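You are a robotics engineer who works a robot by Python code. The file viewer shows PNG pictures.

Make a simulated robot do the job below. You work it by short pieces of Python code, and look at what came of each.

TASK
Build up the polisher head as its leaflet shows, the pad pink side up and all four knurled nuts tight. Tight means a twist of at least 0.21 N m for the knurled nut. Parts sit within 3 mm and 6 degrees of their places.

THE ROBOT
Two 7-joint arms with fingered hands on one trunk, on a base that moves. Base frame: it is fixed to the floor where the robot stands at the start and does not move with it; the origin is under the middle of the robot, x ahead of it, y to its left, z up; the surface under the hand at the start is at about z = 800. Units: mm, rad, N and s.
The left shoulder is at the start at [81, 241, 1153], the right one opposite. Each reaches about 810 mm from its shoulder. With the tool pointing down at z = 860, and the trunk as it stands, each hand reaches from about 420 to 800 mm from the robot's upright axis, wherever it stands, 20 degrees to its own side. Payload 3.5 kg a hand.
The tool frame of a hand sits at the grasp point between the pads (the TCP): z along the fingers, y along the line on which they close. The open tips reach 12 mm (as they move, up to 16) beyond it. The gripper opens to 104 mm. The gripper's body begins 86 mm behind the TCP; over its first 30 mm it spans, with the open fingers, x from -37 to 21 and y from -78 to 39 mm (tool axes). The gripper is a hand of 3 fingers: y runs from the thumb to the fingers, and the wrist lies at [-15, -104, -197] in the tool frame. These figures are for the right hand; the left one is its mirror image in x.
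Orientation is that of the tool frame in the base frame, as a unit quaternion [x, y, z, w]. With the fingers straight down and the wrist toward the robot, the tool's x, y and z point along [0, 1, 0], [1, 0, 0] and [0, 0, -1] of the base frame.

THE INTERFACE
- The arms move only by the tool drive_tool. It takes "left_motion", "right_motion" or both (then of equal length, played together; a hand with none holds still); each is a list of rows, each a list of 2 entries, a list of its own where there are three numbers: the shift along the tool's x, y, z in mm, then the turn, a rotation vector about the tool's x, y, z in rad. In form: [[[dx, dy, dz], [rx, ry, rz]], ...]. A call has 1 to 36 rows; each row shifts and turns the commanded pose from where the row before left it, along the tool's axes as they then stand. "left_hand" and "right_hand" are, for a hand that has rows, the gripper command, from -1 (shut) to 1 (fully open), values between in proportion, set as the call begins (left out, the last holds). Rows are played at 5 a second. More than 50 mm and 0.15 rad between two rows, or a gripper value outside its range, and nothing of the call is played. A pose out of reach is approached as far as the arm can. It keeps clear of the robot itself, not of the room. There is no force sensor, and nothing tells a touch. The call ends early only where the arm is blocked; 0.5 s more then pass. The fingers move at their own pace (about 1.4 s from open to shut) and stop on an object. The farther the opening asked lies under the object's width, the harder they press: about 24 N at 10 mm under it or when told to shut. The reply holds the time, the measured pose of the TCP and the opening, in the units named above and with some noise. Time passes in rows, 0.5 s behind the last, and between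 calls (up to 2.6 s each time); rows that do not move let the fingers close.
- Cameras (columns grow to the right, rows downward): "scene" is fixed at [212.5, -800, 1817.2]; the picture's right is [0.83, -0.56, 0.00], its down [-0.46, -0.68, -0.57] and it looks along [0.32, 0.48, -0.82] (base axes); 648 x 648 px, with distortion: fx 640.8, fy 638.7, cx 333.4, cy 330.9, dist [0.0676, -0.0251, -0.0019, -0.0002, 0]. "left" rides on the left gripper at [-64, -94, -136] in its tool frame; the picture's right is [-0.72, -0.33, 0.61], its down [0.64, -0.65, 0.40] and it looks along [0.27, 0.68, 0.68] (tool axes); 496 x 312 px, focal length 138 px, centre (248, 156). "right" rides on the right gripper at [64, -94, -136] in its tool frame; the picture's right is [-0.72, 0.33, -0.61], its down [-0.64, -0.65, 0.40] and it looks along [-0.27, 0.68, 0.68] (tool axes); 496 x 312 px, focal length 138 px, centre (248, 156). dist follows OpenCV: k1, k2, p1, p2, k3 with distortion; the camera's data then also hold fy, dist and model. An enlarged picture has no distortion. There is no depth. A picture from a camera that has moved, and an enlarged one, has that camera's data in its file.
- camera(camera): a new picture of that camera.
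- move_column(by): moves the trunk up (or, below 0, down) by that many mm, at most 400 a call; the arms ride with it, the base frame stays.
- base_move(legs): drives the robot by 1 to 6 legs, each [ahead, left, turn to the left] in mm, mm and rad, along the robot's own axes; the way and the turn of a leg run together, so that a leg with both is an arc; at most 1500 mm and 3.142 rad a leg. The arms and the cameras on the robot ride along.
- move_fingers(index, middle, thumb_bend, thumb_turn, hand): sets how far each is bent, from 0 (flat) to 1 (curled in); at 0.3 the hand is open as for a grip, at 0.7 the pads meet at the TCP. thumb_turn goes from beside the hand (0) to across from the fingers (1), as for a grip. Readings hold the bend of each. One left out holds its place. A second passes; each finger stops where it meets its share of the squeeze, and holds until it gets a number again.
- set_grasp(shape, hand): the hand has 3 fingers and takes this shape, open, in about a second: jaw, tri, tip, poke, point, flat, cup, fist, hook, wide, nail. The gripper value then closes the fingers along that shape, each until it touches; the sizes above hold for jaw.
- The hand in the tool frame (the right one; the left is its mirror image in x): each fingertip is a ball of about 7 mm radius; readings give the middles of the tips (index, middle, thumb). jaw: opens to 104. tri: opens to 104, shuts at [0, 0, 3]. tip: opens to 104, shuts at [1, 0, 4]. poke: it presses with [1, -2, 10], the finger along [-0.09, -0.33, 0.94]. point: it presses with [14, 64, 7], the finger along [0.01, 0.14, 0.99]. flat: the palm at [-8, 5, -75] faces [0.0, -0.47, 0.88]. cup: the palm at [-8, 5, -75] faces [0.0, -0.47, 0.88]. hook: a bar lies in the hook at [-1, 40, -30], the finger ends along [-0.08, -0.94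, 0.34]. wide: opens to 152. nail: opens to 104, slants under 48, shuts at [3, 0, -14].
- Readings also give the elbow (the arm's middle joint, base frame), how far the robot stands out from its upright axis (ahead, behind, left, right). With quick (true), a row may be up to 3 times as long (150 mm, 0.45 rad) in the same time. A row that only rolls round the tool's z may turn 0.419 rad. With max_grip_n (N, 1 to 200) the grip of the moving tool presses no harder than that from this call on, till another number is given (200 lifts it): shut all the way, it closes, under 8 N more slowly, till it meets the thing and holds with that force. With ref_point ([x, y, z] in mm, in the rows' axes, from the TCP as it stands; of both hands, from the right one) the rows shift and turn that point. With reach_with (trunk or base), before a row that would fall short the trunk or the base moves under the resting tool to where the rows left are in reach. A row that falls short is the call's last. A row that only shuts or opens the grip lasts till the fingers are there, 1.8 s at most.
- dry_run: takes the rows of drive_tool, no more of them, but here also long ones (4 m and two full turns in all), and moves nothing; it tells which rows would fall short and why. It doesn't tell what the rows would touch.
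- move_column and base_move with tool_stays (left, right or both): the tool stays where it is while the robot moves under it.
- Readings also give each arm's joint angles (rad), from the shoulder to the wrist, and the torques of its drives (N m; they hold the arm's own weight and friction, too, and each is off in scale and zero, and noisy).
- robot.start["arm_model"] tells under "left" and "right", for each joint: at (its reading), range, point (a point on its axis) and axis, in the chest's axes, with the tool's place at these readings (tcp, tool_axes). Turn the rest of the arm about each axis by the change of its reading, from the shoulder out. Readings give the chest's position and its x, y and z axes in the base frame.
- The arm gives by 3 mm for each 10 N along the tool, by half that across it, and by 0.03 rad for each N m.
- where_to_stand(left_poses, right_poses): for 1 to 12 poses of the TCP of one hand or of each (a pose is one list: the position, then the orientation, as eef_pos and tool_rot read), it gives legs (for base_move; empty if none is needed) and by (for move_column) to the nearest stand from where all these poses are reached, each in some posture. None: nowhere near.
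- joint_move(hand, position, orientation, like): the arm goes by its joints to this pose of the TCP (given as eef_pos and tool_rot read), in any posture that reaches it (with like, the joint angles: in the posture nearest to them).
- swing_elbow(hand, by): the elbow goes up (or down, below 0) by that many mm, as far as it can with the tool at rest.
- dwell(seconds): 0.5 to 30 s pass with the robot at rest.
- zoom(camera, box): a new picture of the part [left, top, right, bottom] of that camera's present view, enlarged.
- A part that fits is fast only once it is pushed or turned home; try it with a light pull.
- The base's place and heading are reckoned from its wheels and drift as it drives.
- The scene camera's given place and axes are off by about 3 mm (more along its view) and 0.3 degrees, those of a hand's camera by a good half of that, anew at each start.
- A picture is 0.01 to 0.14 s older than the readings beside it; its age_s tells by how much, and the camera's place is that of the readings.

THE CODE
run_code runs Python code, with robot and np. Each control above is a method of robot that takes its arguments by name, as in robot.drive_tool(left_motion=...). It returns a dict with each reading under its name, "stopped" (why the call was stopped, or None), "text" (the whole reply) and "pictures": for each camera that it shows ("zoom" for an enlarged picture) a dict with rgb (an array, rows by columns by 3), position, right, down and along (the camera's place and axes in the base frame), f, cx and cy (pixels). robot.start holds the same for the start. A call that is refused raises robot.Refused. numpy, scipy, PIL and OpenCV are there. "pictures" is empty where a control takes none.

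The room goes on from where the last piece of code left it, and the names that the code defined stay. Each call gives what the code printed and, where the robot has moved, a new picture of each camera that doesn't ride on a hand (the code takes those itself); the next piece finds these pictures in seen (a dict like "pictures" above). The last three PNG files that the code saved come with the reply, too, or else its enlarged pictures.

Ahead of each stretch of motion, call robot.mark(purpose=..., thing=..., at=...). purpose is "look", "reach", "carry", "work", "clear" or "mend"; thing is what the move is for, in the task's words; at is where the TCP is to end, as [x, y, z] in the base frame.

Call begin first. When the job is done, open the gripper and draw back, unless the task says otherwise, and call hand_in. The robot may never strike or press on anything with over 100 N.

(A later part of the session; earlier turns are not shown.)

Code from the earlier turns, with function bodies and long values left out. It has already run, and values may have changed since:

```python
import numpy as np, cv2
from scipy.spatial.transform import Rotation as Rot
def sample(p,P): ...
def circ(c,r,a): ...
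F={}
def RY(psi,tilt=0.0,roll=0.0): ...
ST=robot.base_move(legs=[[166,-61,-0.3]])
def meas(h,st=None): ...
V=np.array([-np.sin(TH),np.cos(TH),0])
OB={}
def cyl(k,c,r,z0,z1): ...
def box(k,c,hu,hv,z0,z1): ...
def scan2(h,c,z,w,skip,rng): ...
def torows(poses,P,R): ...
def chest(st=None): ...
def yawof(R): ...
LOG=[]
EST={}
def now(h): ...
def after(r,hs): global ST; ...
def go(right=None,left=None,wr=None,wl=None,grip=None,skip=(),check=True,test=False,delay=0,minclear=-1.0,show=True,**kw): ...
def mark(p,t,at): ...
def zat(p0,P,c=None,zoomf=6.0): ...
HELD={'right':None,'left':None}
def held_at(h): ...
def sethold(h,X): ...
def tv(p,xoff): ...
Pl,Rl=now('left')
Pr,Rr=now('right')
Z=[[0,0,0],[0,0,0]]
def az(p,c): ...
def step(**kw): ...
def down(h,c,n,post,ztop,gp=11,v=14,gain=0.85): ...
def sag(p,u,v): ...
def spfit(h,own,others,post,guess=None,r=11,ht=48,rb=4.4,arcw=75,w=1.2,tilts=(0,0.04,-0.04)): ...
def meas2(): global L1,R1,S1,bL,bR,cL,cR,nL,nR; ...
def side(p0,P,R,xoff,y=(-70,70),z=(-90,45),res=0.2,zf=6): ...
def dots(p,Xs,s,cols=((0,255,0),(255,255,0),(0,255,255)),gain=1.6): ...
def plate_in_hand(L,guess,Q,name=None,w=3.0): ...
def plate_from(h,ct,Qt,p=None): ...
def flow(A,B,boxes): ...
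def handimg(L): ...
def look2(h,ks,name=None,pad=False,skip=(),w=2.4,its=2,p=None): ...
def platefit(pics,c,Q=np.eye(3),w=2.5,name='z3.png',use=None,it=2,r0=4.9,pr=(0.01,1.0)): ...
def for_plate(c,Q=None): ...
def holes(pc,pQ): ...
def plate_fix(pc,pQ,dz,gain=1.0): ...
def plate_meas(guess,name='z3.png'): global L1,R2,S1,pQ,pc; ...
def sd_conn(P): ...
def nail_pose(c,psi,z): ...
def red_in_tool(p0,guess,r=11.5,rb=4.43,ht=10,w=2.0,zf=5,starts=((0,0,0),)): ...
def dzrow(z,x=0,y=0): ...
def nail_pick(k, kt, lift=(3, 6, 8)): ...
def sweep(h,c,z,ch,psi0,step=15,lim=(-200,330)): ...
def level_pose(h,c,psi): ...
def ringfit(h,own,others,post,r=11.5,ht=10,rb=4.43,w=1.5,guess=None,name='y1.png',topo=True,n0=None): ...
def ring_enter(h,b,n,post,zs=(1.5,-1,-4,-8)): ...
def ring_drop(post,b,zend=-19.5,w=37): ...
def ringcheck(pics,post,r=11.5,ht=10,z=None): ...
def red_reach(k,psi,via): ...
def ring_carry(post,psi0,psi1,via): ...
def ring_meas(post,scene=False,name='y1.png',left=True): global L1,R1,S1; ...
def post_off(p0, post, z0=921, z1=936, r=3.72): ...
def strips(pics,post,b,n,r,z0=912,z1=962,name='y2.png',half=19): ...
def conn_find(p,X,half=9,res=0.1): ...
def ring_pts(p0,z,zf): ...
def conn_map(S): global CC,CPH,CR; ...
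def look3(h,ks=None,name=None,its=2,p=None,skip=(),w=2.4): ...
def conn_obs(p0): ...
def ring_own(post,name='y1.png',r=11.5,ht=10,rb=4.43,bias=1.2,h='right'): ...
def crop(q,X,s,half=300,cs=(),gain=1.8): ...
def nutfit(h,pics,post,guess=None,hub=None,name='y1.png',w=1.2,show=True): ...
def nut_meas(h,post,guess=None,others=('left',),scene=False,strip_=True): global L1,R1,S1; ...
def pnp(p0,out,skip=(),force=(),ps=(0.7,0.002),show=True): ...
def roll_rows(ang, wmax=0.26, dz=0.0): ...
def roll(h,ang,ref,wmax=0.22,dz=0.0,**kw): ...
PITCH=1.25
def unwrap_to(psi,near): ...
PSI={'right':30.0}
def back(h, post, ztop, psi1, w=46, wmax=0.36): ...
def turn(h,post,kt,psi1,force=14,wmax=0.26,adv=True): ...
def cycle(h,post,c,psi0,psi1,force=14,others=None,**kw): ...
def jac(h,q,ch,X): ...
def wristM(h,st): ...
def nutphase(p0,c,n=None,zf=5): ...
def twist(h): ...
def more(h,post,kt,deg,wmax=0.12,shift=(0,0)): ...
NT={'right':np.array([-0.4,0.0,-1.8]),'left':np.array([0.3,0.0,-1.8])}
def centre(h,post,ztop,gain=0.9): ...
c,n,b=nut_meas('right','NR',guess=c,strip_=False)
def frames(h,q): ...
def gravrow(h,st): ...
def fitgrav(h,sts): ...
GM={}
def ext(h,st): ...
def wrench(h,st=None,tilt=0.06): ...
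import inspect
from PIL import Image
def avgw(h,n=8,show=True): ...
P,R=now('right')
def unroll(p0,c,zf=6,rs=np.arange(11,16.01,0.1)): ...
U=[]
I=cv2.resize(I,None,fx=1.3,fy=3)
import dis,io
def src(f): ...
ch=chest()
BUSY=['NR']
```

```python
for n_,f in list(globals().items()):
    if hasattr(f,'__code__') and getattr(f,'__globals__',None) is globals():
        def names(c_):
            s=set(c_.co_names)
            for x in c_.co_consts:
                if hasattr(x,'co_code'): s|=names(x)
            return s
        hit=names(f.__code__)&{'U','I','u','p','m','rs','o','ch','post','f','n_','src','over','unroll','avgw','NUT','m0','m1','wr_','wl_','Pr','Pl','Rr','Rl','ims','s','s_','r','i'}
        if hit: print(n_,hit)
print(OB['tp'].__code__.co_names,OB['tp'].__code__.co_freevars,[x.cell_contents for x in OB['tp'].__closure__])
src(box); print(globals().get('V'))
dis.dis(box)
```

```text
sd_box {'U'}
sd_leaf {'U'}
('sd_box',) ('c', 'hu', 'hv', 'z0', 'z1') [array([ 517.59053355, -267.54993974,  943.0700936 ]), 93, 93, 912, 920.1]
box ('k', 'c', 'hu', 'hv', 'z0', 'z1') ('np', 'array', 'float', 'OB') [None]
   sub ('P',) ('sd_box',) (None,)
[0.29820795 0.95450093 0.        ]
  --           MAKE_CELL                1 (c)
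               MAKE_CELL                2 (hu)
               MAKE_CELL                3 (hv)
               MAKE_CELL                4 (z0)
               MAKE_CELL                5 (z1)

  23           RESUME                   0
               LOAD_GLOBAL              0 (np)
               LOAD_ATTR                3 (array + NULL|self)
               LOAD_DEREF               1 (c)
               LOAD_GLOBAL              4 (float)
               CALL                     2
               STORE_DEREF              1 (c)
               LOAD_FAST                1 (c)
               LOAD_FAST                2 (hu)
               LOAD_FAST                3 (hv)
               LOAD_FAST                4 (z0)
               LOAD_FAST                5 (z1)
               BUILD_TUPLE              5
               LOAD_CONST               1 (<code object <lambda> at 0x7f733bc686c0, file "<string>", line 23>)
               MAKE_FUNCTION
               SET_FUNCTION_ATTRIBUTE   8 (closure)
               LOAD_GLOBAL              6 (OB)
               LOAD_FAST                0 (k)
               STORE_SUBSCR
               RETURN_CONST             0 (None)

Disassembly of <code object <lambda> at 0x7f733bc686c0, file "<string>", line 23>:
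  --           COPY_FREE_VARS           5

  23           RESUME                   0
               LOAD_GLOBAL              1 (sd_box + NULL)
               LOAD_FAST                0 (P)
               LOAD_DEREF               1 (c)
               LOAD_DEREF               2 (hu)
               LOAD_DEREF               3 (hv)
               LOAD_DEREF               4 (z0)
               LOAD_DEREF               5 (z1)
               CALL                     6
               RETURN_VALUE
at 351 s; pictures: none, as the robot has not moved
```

```python
U=np.array([V[1],-V[0],0.]); print(U, (F['FL']-F['NL'])/np.linalg.norm(F['FL']-F['NL']))
print(scan2('right',F['nut2'],813.5,46,('nut2',),range(120,190,10)))
print(scan2('left',F['nut4'],813.5,43,('nut4',),range(-120,-30,10)))
print('FR',scan2('right',F['FR'],944,46,('FR','rFR'),range(-50,170,15)))
print('NL',scan2('right',F['NL'],944,46,('NL','rNL'),range(-30,240,15)))
print('FL',scan2('left',F['FL'],944,46,('FL','rFL'),range(-180,30,15)))
def over(h,X,z,psi):
    R=RY(psi); return np.array([X[0],X[1],z])-R[:,0]*NT[h][0],R
P,R=now('right'); Pr,Rr=over('right',F['nut2'],819,155); Pl,Rl=over('left',F['nut4'],829,-70)
wr_=[(np.array([P[0],P[1],972]),R,14,14),(np.array([Pr[0],Pr[1],925]),Rr,36,45),(Pr,Rr,22,0)]
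wl_=[(np.array([Pl[0],Pl[1],900]),Rl,25,30),(Pl,Rl,16,0)]
go(right=wr_,left=wl_,wr=46,wl=43,skip=('nNR','NR','rNR'),delay=2,test=True)
```

```text
[ 0.95450093 -0.29820795  0.        ] [ 9.55047239e-01 -2.96453637e-01 -1.14169128e-04]
120:12 130:15 140:20 150:25 160:31 170:36 180:41
-120:9 -110:10 -100:9 -90:9 -80:8 -70:9 -60:4 -50:2 -40:1
FR -50:13 -35:13 -20:13 -5:13 10:13 25:13 40:13 55:13 70:13 85:13 100:13 115:13 130:13 145:13 160:13
NL -30:13 -15:13 0:13 15:13 30:13 45:14 60:13 75:13 90:13 105:13 120:13 135:13 150:13 165:13 180:13 195:13 210:13 225:13
FL -180:13 -165:13 -150:13 -135:13 -120:13 -105:13 -90:13 -75:13 -60:13 -45:13 -30:13 -15:13 0:13 15:13
right rows 14 clear 8.0 nut2 @13
left rows 14 clear 10.4 nut4 @13
every row is in reach
left fingertips at the last pose, as now bent (base frame): [[608.0, -76.0, 826.0], [624.0, -70.0, 825.0], [594.0, -22.0, 826.0]]
right fingertips at the last pose, as now bent (base frame): [[353.0, -431.0, 815.0], [363.0, -416.0, 815.0], [387.0, -440.0, 816.0]]
at 351 s; pictures: scene
```

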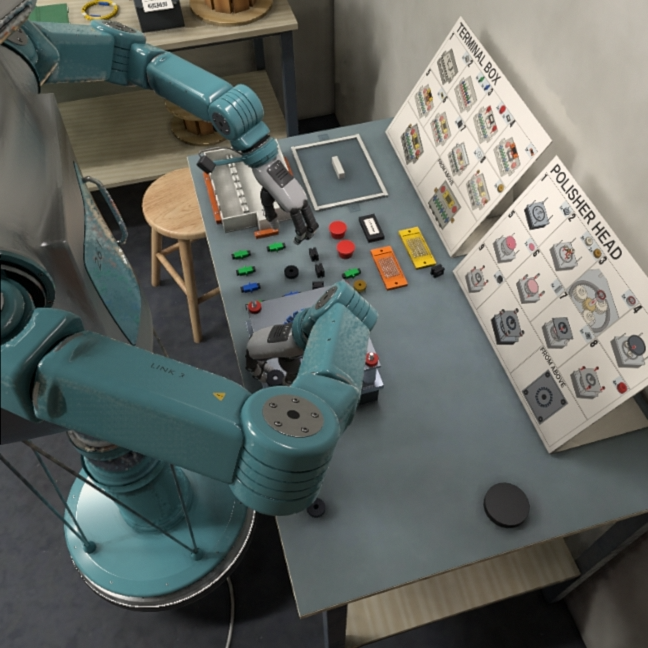

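```python
P,R=now('right'); Pr,Rr=over('right',F['nut2'],823,155)
wr_=[(np.array([P[0],P[1],978]),R,14,14),(np.array([Pr[0],Pr[1],935]),Rr,36,45),(Pr,Rr,22,0)]
mark('reach','knurled nut',Pr)
go(right=wr_,left=wl_,wr=46,wl=43,delay=2,minclear=2)
PSI['right']=155; PSI['left']=-70
R1=look3('right',ks=['nut2','nut3']); L1=look3('left',ks=['nut4'])
cr=nutfit('right',[R1],'nut2',guess=F['nut2'],name='a.png')[0]; cl_=nutfit('left',[L1],'nut4',guess=F['nut4'],name='b.png')[0]
for h,x in (('right',cr),('left',cl_)):
    P,R=now(h); print(h,'nut in tool',(R.T@(x-P)).round(2),ST[h+'_joint angles'])
```

```text
right rows 14 clear 7.7 nNR @0
left rows 14 clear 10.4 nut4 @13
right at [ 371.2 -432.4  823.1] err [ 0.1 -2.8  0.1] [-0.35 -0.09 -0.  ] w 46.7 stopped None
left at [603.8 -49.3 828.1] err [-0.7 -0.6 -0.9] [ 0.02 -0.11 -0.08] w 41.5 stopped None
right tcp [ 372.1 -432.9  822.8] read [ 371.2 -432.4  823.1] yaw 155.0
left tcp [603.8 -48.8 828.7] read [603.8 -49.3 828.1] yaw -70.1
nut top [ 371.65 -429.9   816.07] n [0.012 0.005 1.   ] e 0.06 bottom-post [  0.21  -0.78 -15.11]
nut top [605.19 -48.94 814.46] n [-0.032  0.03   0.999] e 0.06 bottom-post [  0.89  -0.83 -16.72]
right nut in tool [-2.57  1.74  6.68] [1.283, 0.702, -2.051, 1.478, 1.887, -1.262, -2.36]
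left nut in tool [ 1.22  0.6  14.28] [0.6, 0.805, -1.126, 1.7, 0.942, -0.668, -0.141]
at 355 s; pictures: scene, a.png, b.png
```

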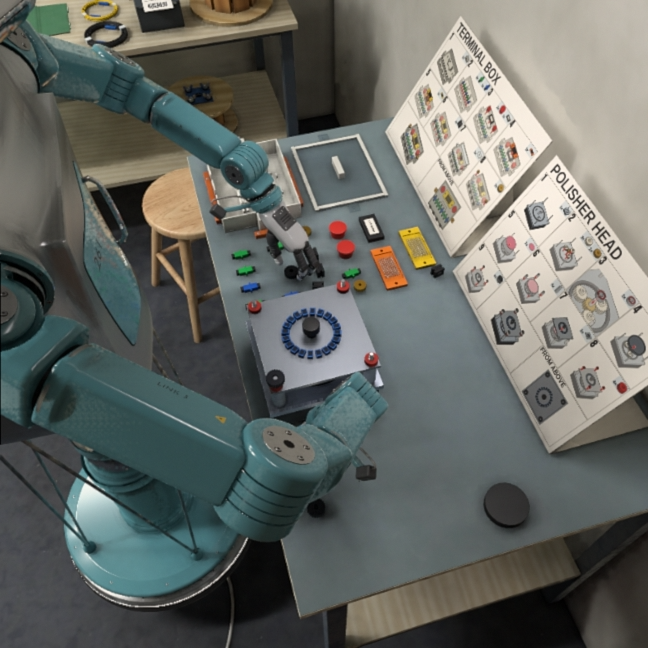

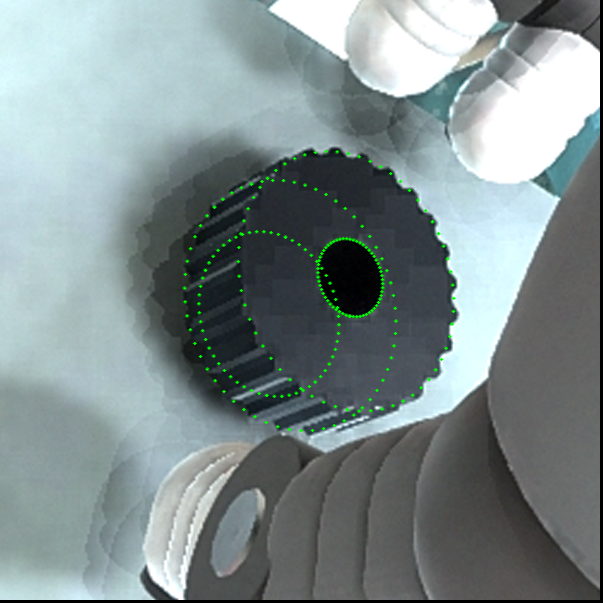

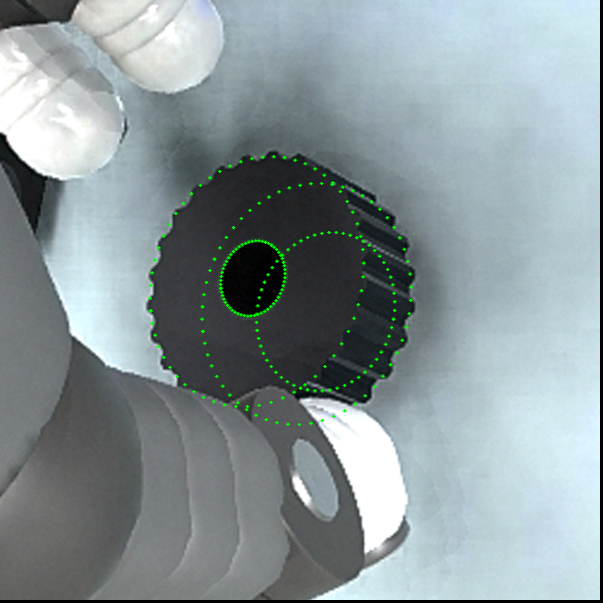

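```python
a={}
for h,k in (('right','nut2'),('left','nut4')):
    P,R=now(h); d=R.T@(F[k]-P)-NT[h]; print(h,d.round(2))
    a[h+'_motion']=[dzrow(d[2]*.55,d[0]*.8,d[1]*.8),dzrow(d[2]*.45,d[0]*.2,d[1]*.2)]
mark('reach','knurled nut',over('right',F['nut2'],813.4,155)[0])
r=robot.drive_tool(**a); after(r,0); EST.clear(); print(r['stopped'])
R1=look3('right',ks=['nut2','nut3']); L1=look3('left',ks=['nut4'])
for h,k in (('right','nut2'),('left','nut4')):
    P,R=now(h); kt=R.T@(F[k]-P); print(h,kt.round(2)); assert np.abs(kt-NT[h]).max()<2.2
r=robot.drive_tool(right_motion=[Z],left_motion=[Z],right_hand=-1,left_hand=-1,max_grip_n=14); after(r,0)
for h in ('right','left'): print(h,ST[h+'_gripper_width'],ST[h+'_fingertips'],meas(h)[0])
```

```text
right [-2.65  2.4   9.36]
left [ 0.68  0.14 15.34]
None
right tcp [ 371.6 -429.6  814.1] read [ 371.1 -428.9  814.8] yaw 155.0
left tcp [605.7 -48.  813.8] read [605.2 -47.4 812.6] yaw -70.0
right [-0.18  0.49 -1.04]
left [-1.02  0.24 -1.43]
right 21.9 [[5.3, 19.8, 4.0], [-10.3, 15.3, 4.7], [0.0, -23.2, 2.8]] [ 370.8 -428.7  815.1]
left 21.6 [[-5.3, 19.0, 4.0], [11.4, 14.9, 4.2], [0.2, -18.9, 3.1]] [605.2 -47.  812.5]
at 358 s; pictures: scene, 3326_zoom.png, 3328_zoom.png, 3329_zoom.png
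```

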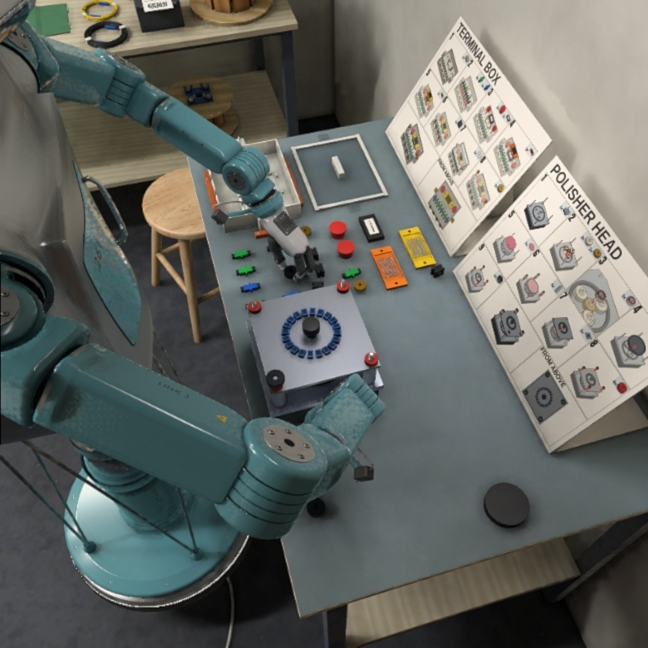

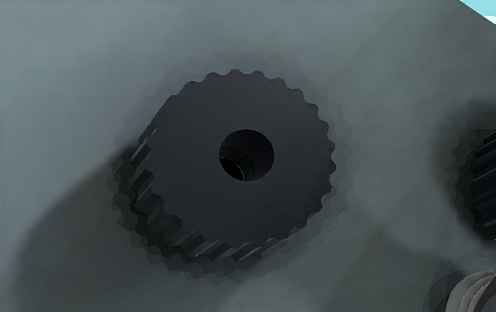

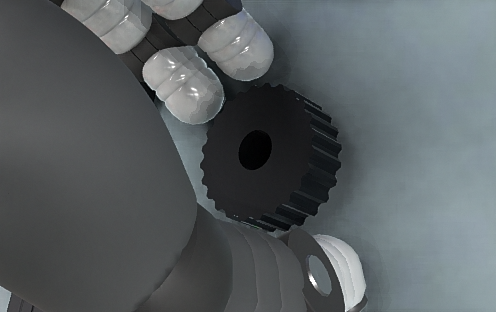

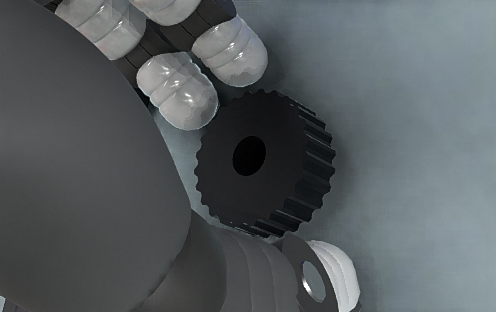

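```python
for h,k in (('right','nut2'),('left','nut4')):
    p=look3(h,ks=['nut3'] if h=='right' else ['nut4']); cc,n,b=nutfit(h,[p],k,guess=F[k],name=h+'.png'); P,R=now(h)
    HELD[h]=dict(k=k,c=R.T@(cc-P),r=15,h=16,n=np.array([0,0,-1.])); print(h,HELD[h]['c'].round(2),(R.T@n).round(3)); OB.pop(k)
Pr,Rr=level_pose('right',[*F['FR'][:2],964.5],148); P,R=now('right')
wr_=[(P+[0,0,70],R,24,35),(np.array([480,-445,965.]),Rr,40,60),(Pr+[0,0,12],Rr,28,10),(Pr,Rr,10,0)]
P,R=now('left'); wl_=[(P+[0,0,70],R,22,35),(np.array([596,-72,960.]),R,22,0)]
go(right=wr_,left=wl_,test=True)
```

```text
right tcp [ 371.5 -429.4  814.5] read [ 370.8 -428.7  815.1] yaw 155.0
nut top [ 371.   -427.58  811.92] n [ 0.047 -0.055  0.997] e 0.09 bottom-post [ -1.01   2.5  -19.22]
right [-1.48  1.22  2.54] [ 0.034 -0.072 -0.997]
left tcp [605.8 -47.4 813.6] read [605.2 -47.  812.5] yaw -70.0
nut top [603.97 -48.06 816.34] n [-0.028 -0.027  0.999] e 0.05 bottom-post [ -0.39   0.97 -14.84]
left [-1.93 -0.05 -2.72] [-0.033  0.014 -0.999]
code89:4: RuntimeWarning: invalid value encountered in divide
  R0=RY(psi); a=R0@nT; ax=np.cross(a,want); s=np.linalg.norm(ax); return Rot.from_rotvec(ax/s*np.arcsin(s)).as_matrix()@R0
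numpy/linalg/_linalg.py:2431: RuntimeWarning: invalid value encountered in det
  r = _umath_linalg.det(a, signature=signature)
Traceback (most recent call last):
  File "code207", line 7, in <module>
    go(right=wr_,left=wl_,test=True)
    ~~^^^^^^^^^^^^^^^^^^^^^^^^^^^^^^
numpy.linalg.LinAlgError: SVD did not converge
at 358 s; pictures: right.png, left.png
```

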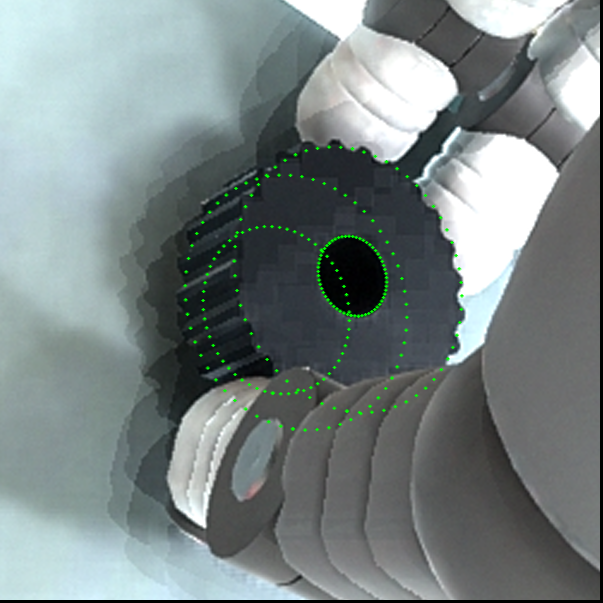

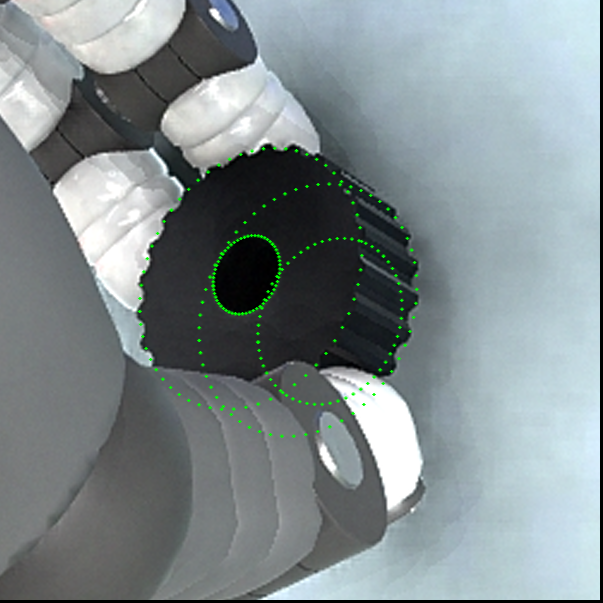

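```python
for h in ('right','left'):
    P,R=now(h); cc=P+R@HELD[h]['c']; cp=P+R@np.array([64 if h=='right' else -64,-94,-136.]); cc=cc+(cp-cc)*(815.19-cc[2])/(cp[2]-cc[2]); HELD[h]['c']=R.T@(cc-P); print(h,HELD[h]['c'].round(2))
Rr=RY(148); Pr=np.array([*F['FR'][:2],964.5])-Rr@HELD['right']['c']; P,R=now('right')
wr_=[(P+[0,0,70],R,24,35),(np.array([480,-445,968.]),Rr,40,60),(Pr+[0,0,14],Rr,28,10),(Pr,Rr,10,0)]
P,R=now('left'); wl_=[(P+[0,0,70],R,22,35),(np.array([596,-72,960.]),R,22,0)]
mark('carry','knurled nut',Pr)
go(right=wr_,left=wl_,minclear=2)
PSI['right']=148
c,n,b=nut_meas('right','FR',held_at('right'),others=('left',),scene=False)
```

```text
right [ 0.06 -1.01 -0.71]
left [-1.39  0.77 -1.57]
right rows 12 clear 5.5 FR @11
left rows 12 clear 7.2 gr1 @0
right at [ 570.2 -368.4  963.4] err [ 0.8 -1.3 -0.4] [ 0.14  0.21 -0.  ] w 20.1 stopped None
left at [593.2 -71.4 958.2] err [-2.8  0.6 -1.8] [-0.15 -0.01 -0.11] w 19.8 stopped None
right tcp [ 570.2 -367.4  963.3] read [ 570.2 -368.4  963.4] yaw 148.0
left tcp [594.8 -72.  959.6] read [593.2 -71.4 958.2] yaw -70.2
nut top [ 569.46 -367.81  964.29] n [-0.002 -0.026  1.   ] e 0.11 bottom-post [-0.71  0.27  5.25]
in tool [ 0.76  0.39 -0.94] gap to red 18.10 [23.12, 0.21, 4.48, -1.27, 0.45, -0.67, 0.2]
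left t [-0.98 -0.18  0.  ] ring side offset 0.65 post seen at 2.48
at 361 s; pictures: scene, y1.png, z1.png
```

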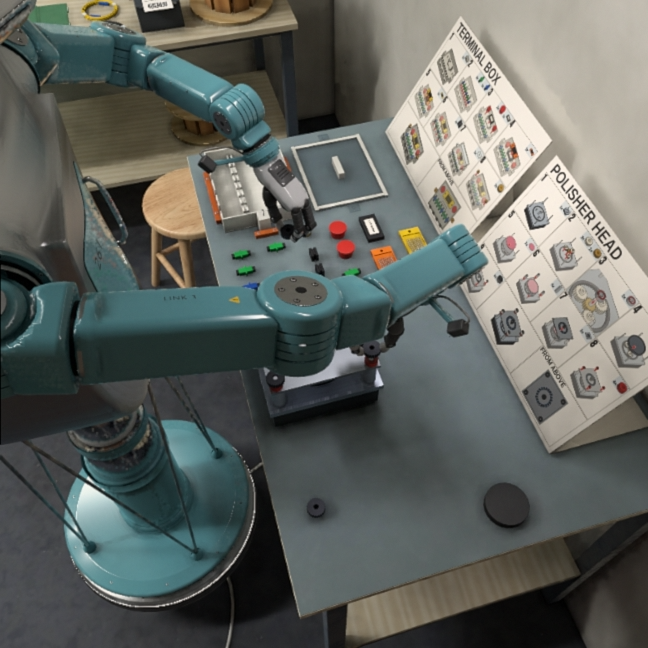

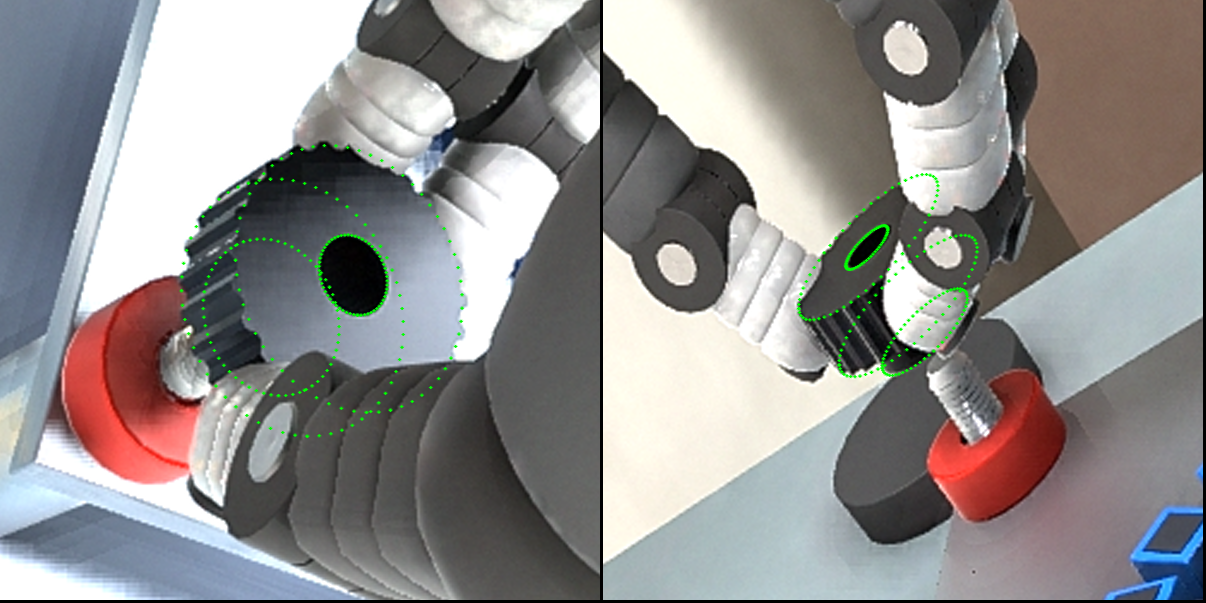

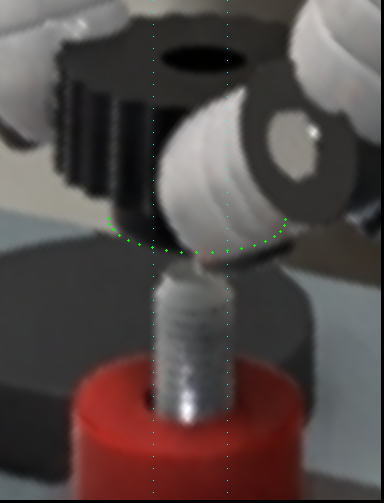

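```python
def lower(h,post,b,dz,gain=0.9,nrow=3):
    P,R=now(h); d=np.r_[gain*(F[post]-b)[:2],0]; dl=R.T@d; dn=R.T@np.array([0,0,-dz]); ws=[.3,.4,.3] if nrow==3 else [.5,.5]
    rows=[[[float(x) for x in dn*w_+(dl if i==0 else 0)],[0,0,0]] for i,w_ in enumerate(ws)]
    mark('carry','knurled nut',P+d-[0,0,dz]); r=robot.drive_tool(**{h+'_motion':rows}); after(r,0); EST.pop(h,None); print(r['stopped'],meas(h)[0],wrench(h)[0].round(2) if h in GM else '')
sethold('right',c); print(wrench('right')[0].round(2))
lower('right','FR',b,8.0)
c,n,b=nut_meas('right','FR',held_at('right'),others=('left',),scene=False)
```

```text
[ 0.41 -0.09 -1.39  0.01  0.    0.05]
None [ 569.3 -367.8  955.6] [ 1.29 -0.34 -0.67  0.    0.01  0.01]
right tcp [ 570.2 -368.5  954.7] read [ 569.3 -367.8  955.6] yaw 147.9
left tcp [594.8 -72.  959.4] read [593.2 -71.4 958. ] yaw -70.2
nut top [ 569.33 -368.98  955.67] n [-0.024 -0.051  0.998] e 0.10 bottom-post [-0.5  -0.49 -3.34]
in tool [ 0.85  0.51 -0.92] gap to red 9.50 [22.09, 0.1, 3.77, -1.83, 0.19, -0.86, 0.19]
left t [-0.98 -0.18  0.  ] ring side offset 0.58 post seen at 0.28
at 362 s; pictures: scene, y1.png, z1.png
```

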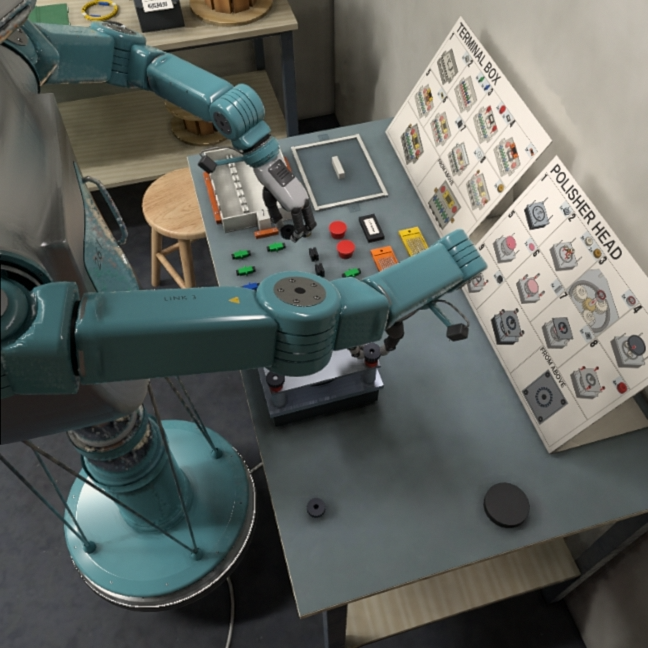

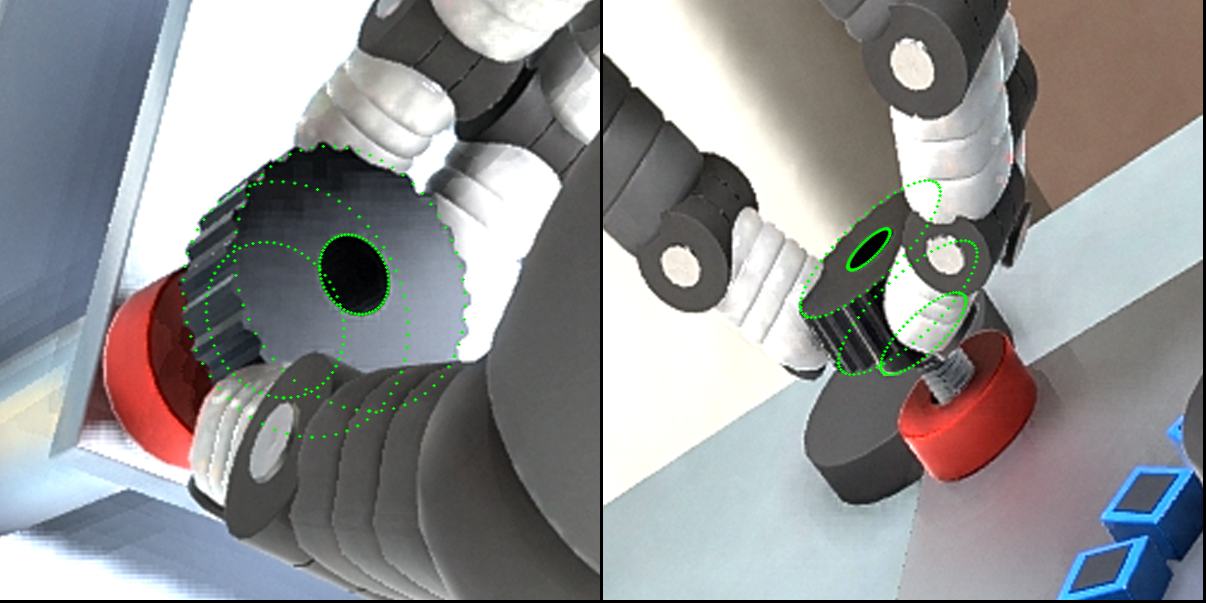

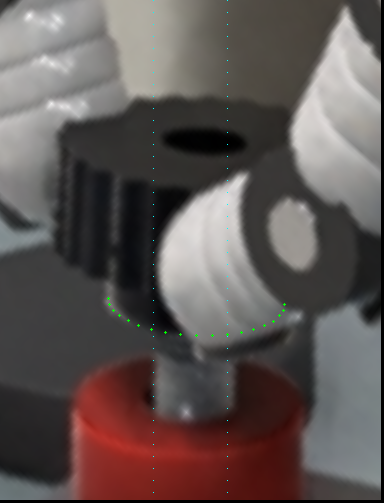

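```python
sethold('right',c)
lower('right','FR',(b+c)/2,6.9,gain=1.0)
c,n,b=nut_meas('right','FR',held_at('right'),others=('left',),scene=False)
```

```text
None [ 570.2 -367.1  948.7] [ 0.7  -0.02  2.26 -0.   -0.   -0.13]
right tcp [ 570.9 -367.2  948.9] read [ 570.2 -367.1  948.7] yaw 147.9
left tcp [594.9 -71.9 959.5] read [593.2 -71.4 958.1] yaw -70.2
nut top [ 570.03 -367.28  949.71] n [-0.013 -0.002  1.   ] e 0.12 bottom-post [ 0.03  0.43 -9.33]
in tool [ 0.56  0.72 -0.81] gap to red 3.51 [19.86, -0.15, 3.7, -1.67, 0.16, -0.62, 0.01]
left t [-0.98 -0.18  0.  ] ring side offset -0.11 post seen at 2.02
at 363 s; pictures: scene, y1.png, z1.png
```

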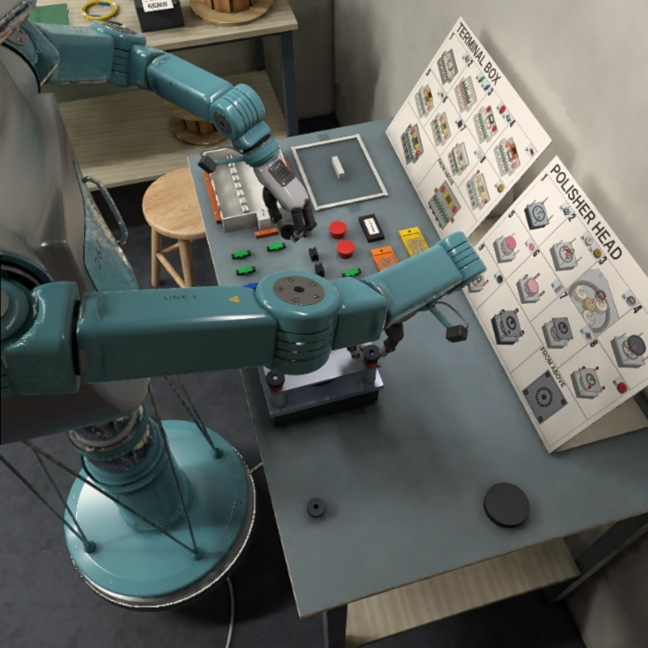

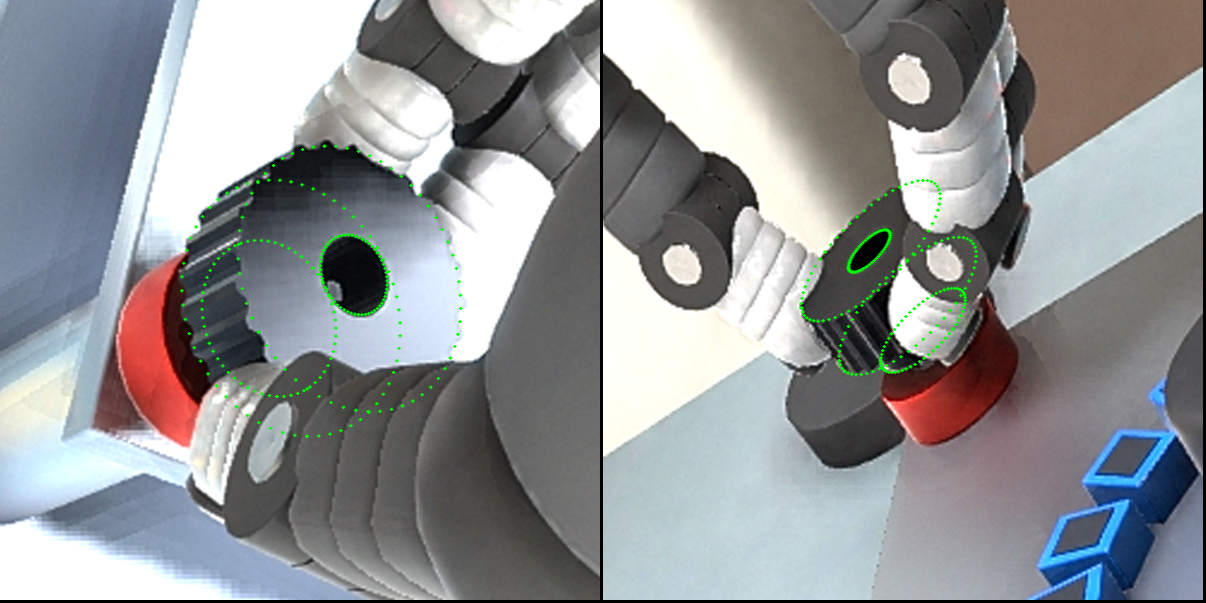

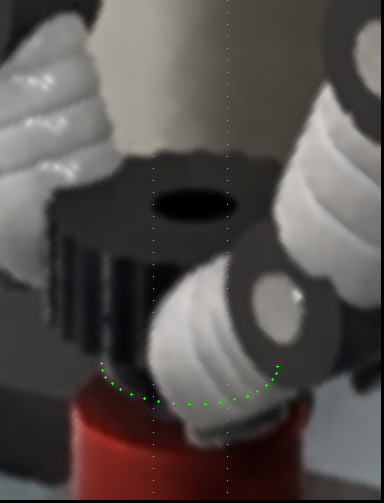

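```python
sethold('right',c); P,R=now('right'); kt=R.T@(np.array([*F['FR'][:2],c[2]])-P); print(kt.round(2))
turn('right','FR',kt,-45); TOT=193
c2,n,b=nut_meas('right','FR',c-[0,0,0.67],others=('left',),strip_=False); print('advanced',c[2]-c2[2],wrench('right')[0].round(2)); c=c2
```

```text
[ 0.8   0.36 -0.81]
  turn None yaw -45.1 [1.065, 0.543, -1.419, 1.861, 0.431, -1.682, 1.735] [14.63, -0.26, 5.44, 0.59, 0.17, -0.29, -0.03] [[5.8, 18.7, 3.9], [-11.3, 13.8, 3.8], [0.8, -18.4, 2.4]] 366.5
right tcp [ 568.6 -367.6  948.3] read [ 568.3 -370.   948.9] yaw -45.3
left tcp [594.7 -72.3 959.6] read [593.1 -71.8 958.2] yaw -70.2
nut top [ 569.8  -367.49  949.02] n [-0.015 -0.002  1.   ] e 0.11 bottom-post [ -0.16   0.22 -10.02]
in tool [ 0.92  0.71 -0.71] gap to red 2.82 [14.63, -0.26, 5.44, 0.59, 0.17, -0.29, -0.03]
advanced 0.6951486917961347 [-0.4  -1.68  2.35 -0.   -0.02 -0.08]
at 366 s; pictures: scene, y1.png
```

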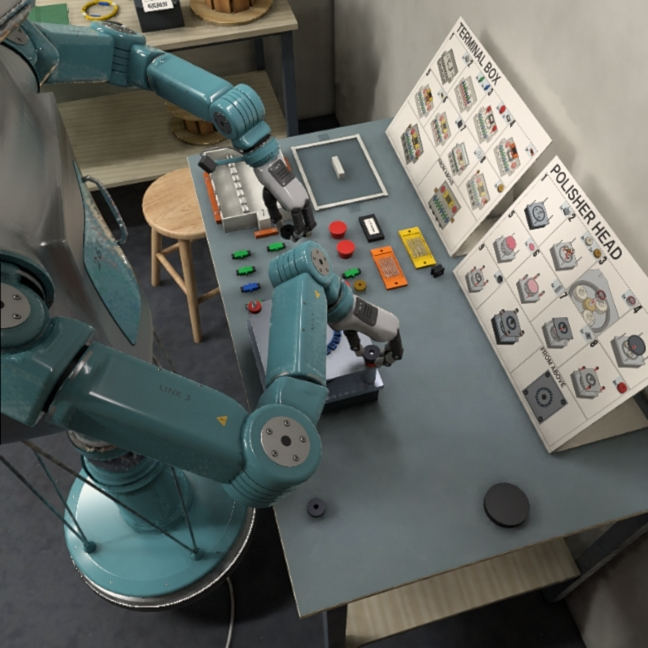

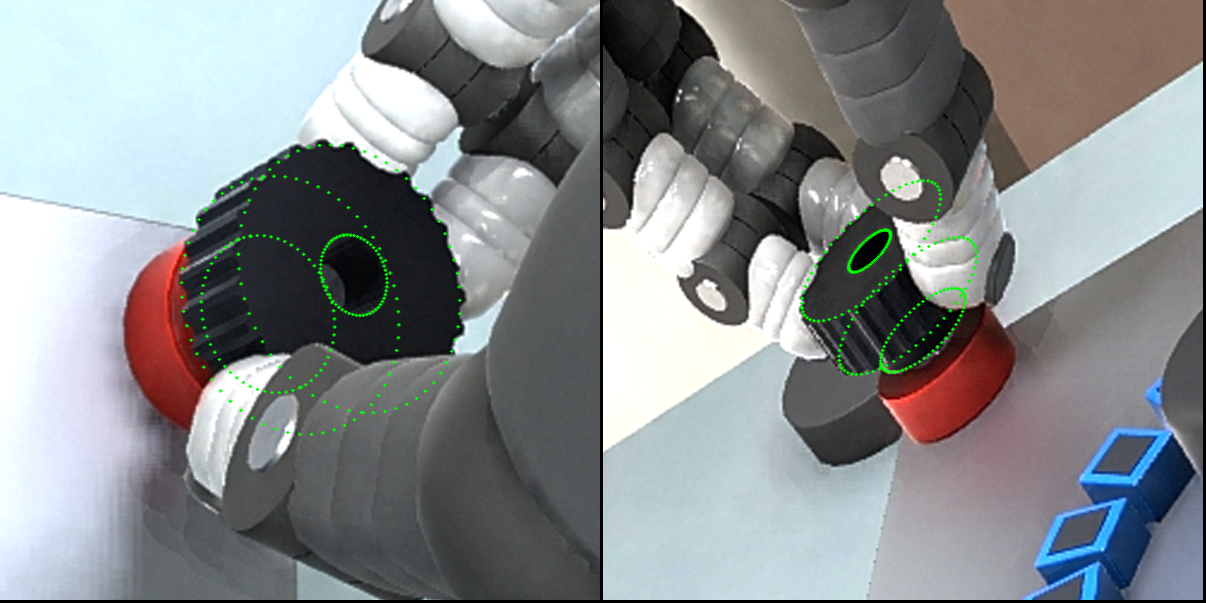

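```python
for i in range(2):
    c=cycle('right','FR',c,148,-45); TOT+=193; print(TOT,wrench('right')[0].round(2))
```

```text
right tcp [ 571.  -368.2  946.2] read [ 569.7 -368.7  946.3] yaw 148.2
  back None nut in tool [-0.05  0.98 -2.77] [1.344, 0.141, -1.578, 0.588, 1.878, -1.805, -2.433] [22.53, -0.65, 3.45, -0.51, 0.38, -0.58, 0.16] 370.6
  turn None yaw -45.1 [1.086, 0.543, -1.449, 1.854, 0.447, -1.66, 1.756] [13.3, 0.33, 5.77, 0.86, 0.34, -0.49, 0.03] [[7.1, 16.2, 4.5], [-11.1, 17.3, 3.1], [1.3, -17.5, 1.7]] 375.0
right tcp [ 570.1 -365.8  945.3] read [ 570.6 -367.4  945.1] yaw -44.9
left tcp [595.  -72.2 959.8] read [593.4 -71.6 958.3] yaw -70.2
nut top [ 569.95 -367.71  948.27] n [-0.     0.002  1.   ] e 0.11 bottom-post [ -0.25  -0.08 -10.77]
in tool [-1.42  1.28 -3.03] gap to red 2.07 [13.3, 0.33, 5.77, 0.86, 0.34, -0.49, 0.03]
  advanced 0.75 of 0.67
386 [-1.8  -2.8   1.48 -0.   -0.    0.05]
right tcp [ 569.  -370.   945.5] read [ 568.7 -370.1  944.8] yaw 148.2
  back None nut in tool [-2.6   0.2  -2.72] [1.361, 0.148, -1.649, 0.602, 1.941, -1.782, -2.435] [22.57, -0.42, 3.75, -0.81, 0.39, -0.58, 0.15] 379.1
  turn None yaw -44.8 [1.087, 0.538, -1.452, 1.852, 0.44, -1.662, 1.758] [14.51, -0.05, 6.55, 0.97, 0.06, -0.5, 0.02] [[7.0, 14.0, 2.8], [-11.1, 17.1, 3.3], [1.5, -17.8, 1.4]] 383.5
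right tcp [ 572.1 -364.5  945.2] read [ 572.5 -365.1  945.5] yaw -44.9
left tcp [595.  -72.2 959.4] read [593.4 -71.6 958.2] yaw -70.2
nut top [ 569.82 -367.41  947.71] n [0.005 0.005 1.   ] e 0.11 bottom-post [ -0.46   0.18 -11.33]
in tool [-3.66  0.41 -2.6 ] gap to red 1.51 [14.51, -0.05, 6.55, 0.97, 0.06, -0.5, 0.02]
  advanced 0.56 of 0.67
579 [-1.42 -2.51 -0.42 -0.   -0.01  0.01]
at 384 s; pictures: scene, y1.png
```

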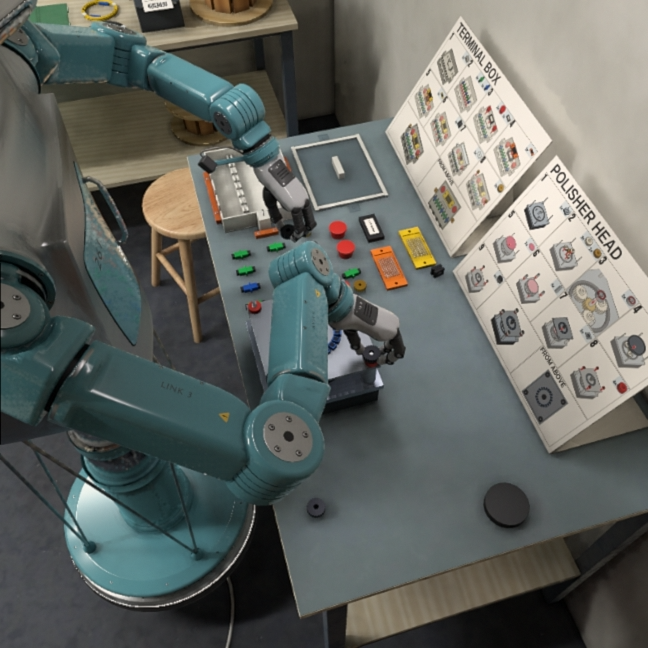

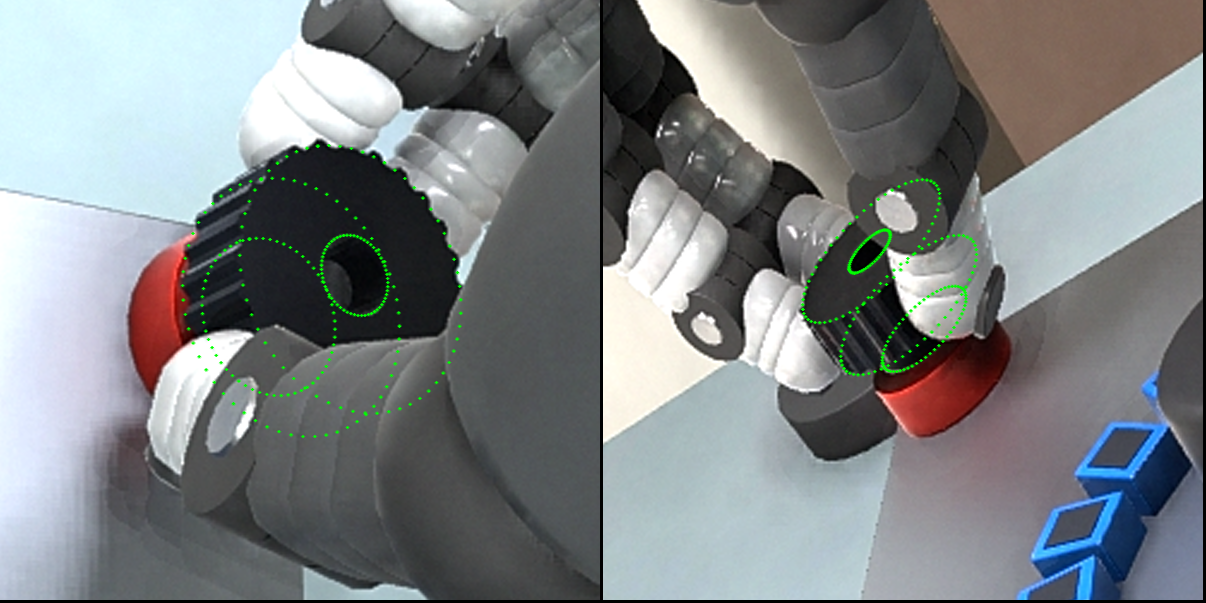

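```python
def back(h,post,ztop,psi1,w=46,wmax=0.36,bias=(0,0,0)):
    # open, roll to psi1 about the nut, ending with the nut at its place in the hand; allows for the spring of the arm
    P,R=now(h); psi0=unwrap_to(yawof(R),PSI[h]); ang=np.radians(psi0-psi1); top=np.array([*F[post][:2],ztop])
    if h in GM:
        Fw=wrench(h)[0][:3]; P=P+R@(np.clip(Fw*[.4,.4,.3],-3,3))
    k0=R.T@(top-P); k1=NT[h]+np.array(bias,float)
    n=max(int(np.ceil(abs(ang)/wmax))+1,2); wv=np.ones(n); wv[0]=wv[-1]=0.5; s=np.cumsum(wv)/wv.sum(); ps=[]
    for x in s:
        Rk=R@Rot.from_rotvec([0,0,ang*x]).as_matrix(); ps.append((top-Rk@(k0+(k1-k0)*x),Rk))
    rows=[[[round(v,3) for v in a],[0,0,round(b_[2],5)]] for a,b_ in torows(ps,P,R)]
    t=robot.dry_run(**{h+'_motion':rows})['text']
    if 'short' in t: print(t); raise Exception('short')
    mark('work','knurled nut',ps[-1][0])
    r=robot.drive_tool(**{h+'_motion':[Z]+rows,h+'_hand':-1+2*w/104}); after(r,0); EST.pop(h,None); PSI[h]=psi1
    p=look3(h,skip=[post]+BUSY); P,R=now(h); kt=R.T@(top-P); print('  back',r['stopped'],'nut in tool',kt.round(2),ST[h+'_joint angles'],ST[h+'_joint torques'],ST['clock']); return kt
def cycle(h,post,c,psi0,psi1,force=14,others=None,bias=(0,0,0),**kw):
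    kt=back(h,post,c[2],psi0,bias=bias)
    if np.hypot(*(kt-NT[h])[:2])>3.5 or abs(kt[2]-NT[h][2])>2.5: raise Exception('hand off the nut')
    turn(h,post,kt,psi1,force,**kw)
    c2,n,b=nut_meas(h,post,guess=c-[0,0,PITCH*(psi0-psi1)/360],strip_=False,others=others or (('left',) if h=='right' else ('right',))); print('  advanced %.2f of %.2f'%(c[2]-c2[2],PITCH*(psi0-psi1)/360)); return c2
for i in range(2):
    c=cycle('right','FR',c,154,-47,bias=(0.6,-1.0,0.3)); TOT+=201; print(TOT,wrench('right')[0].round(2))
```

```text
right tcp [ 571.  -367.5  945.1] read [ 569.7 -367.6  945.7] yaw 153.9
  back None nut in tool [ 0.46  0.62 -2.65] [1.358, 0.106, -1.632, 0.56, 1.878, -1.826, -2.522] [21.46, -0.43, 3.76, -0.92, 0.34, -0.87, 0.09] 387.9
  turn None yaw -47.2 [1.11, 0.538, -1.48, 1.847, 0.469, -1.674, 1.806] [14.72, 0.04, 6.99, 1.21, 0.05, -0.18, 0.03] [[6.5, 17.3, 3.7], [-10.9, 14.0, 2.8], [1.0, -19.0, 1.2]] 392.9
right tcp [ 568.7 -367.7  944.6] read [ 568.8 -368.3  945.2] yaw -47.3
left tcp [594.9 -72.4 959.7] read [593.4 -71.8 958.3] yaw -70.2
nut top [ 569.76 -367.59  946.93] n [-0.008  0.002  1.   ] e 0.10 bottom-post [ -0.31   0.05 -12.11]
in tool [ 0.88  0.68 -2.31] gap to red 0.73 [14.72, 0.04, 6.99, 1.21, 0.05, -0.18, 0.03]
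  advanced 0.78 of 0.70
780 [-0.88 -2.52 -0.65  0.    0.   -0.03]
right tcp [ 571.1 -368.4  946. ] read [ 570.9 -367.6  946.2] yaw 154.4
  back None nut in tool [-0.27  1.16 -0.91] [1.379, 0.11, -1.686, 0.574, 1.925, -1.813, -2.524] [21.22, -0.66, 4.39, -0.88, 0.41, -0.86, 0.12] 397.3
  turn None yaw -46.8 [1.141, 0.538, -1.52, 1.854, 0.485, -1.658, 1.836] [14.72, -0.94, 7.36, 2.44, 0.6, 0.01, 0.05] [[6.2, 17.9, 3.8], [-11.6, 16.1, 4.4], [0.0, -17.1, 2.4]] 401.7
right tcp [ 569.8 -365.2  945.7] read [ 569.1 -366.3  946.4] yaw -46.8
left tcp [595.2 -72.6 959.4] read [595.9 -72.9 959.3] yaw -70.2
nut top [ 569.64 -367.25  946.39] n [-0.011 -0.004  1.   ] e 0.10 bottom-post [ -0.39   0.48 -12.65]
in tool [-1.47  1.38 -0.71] gap to red 0.19 [14.72, -0.94, 7.36, 2.44, 0.6, 0.01, 0.05]
  advanced 0.55 of 0.70
981 [-1.26 -6.83 -3.55  0.01  0.01  0.03]
at 402 s; pictures: scene, y1.png
```

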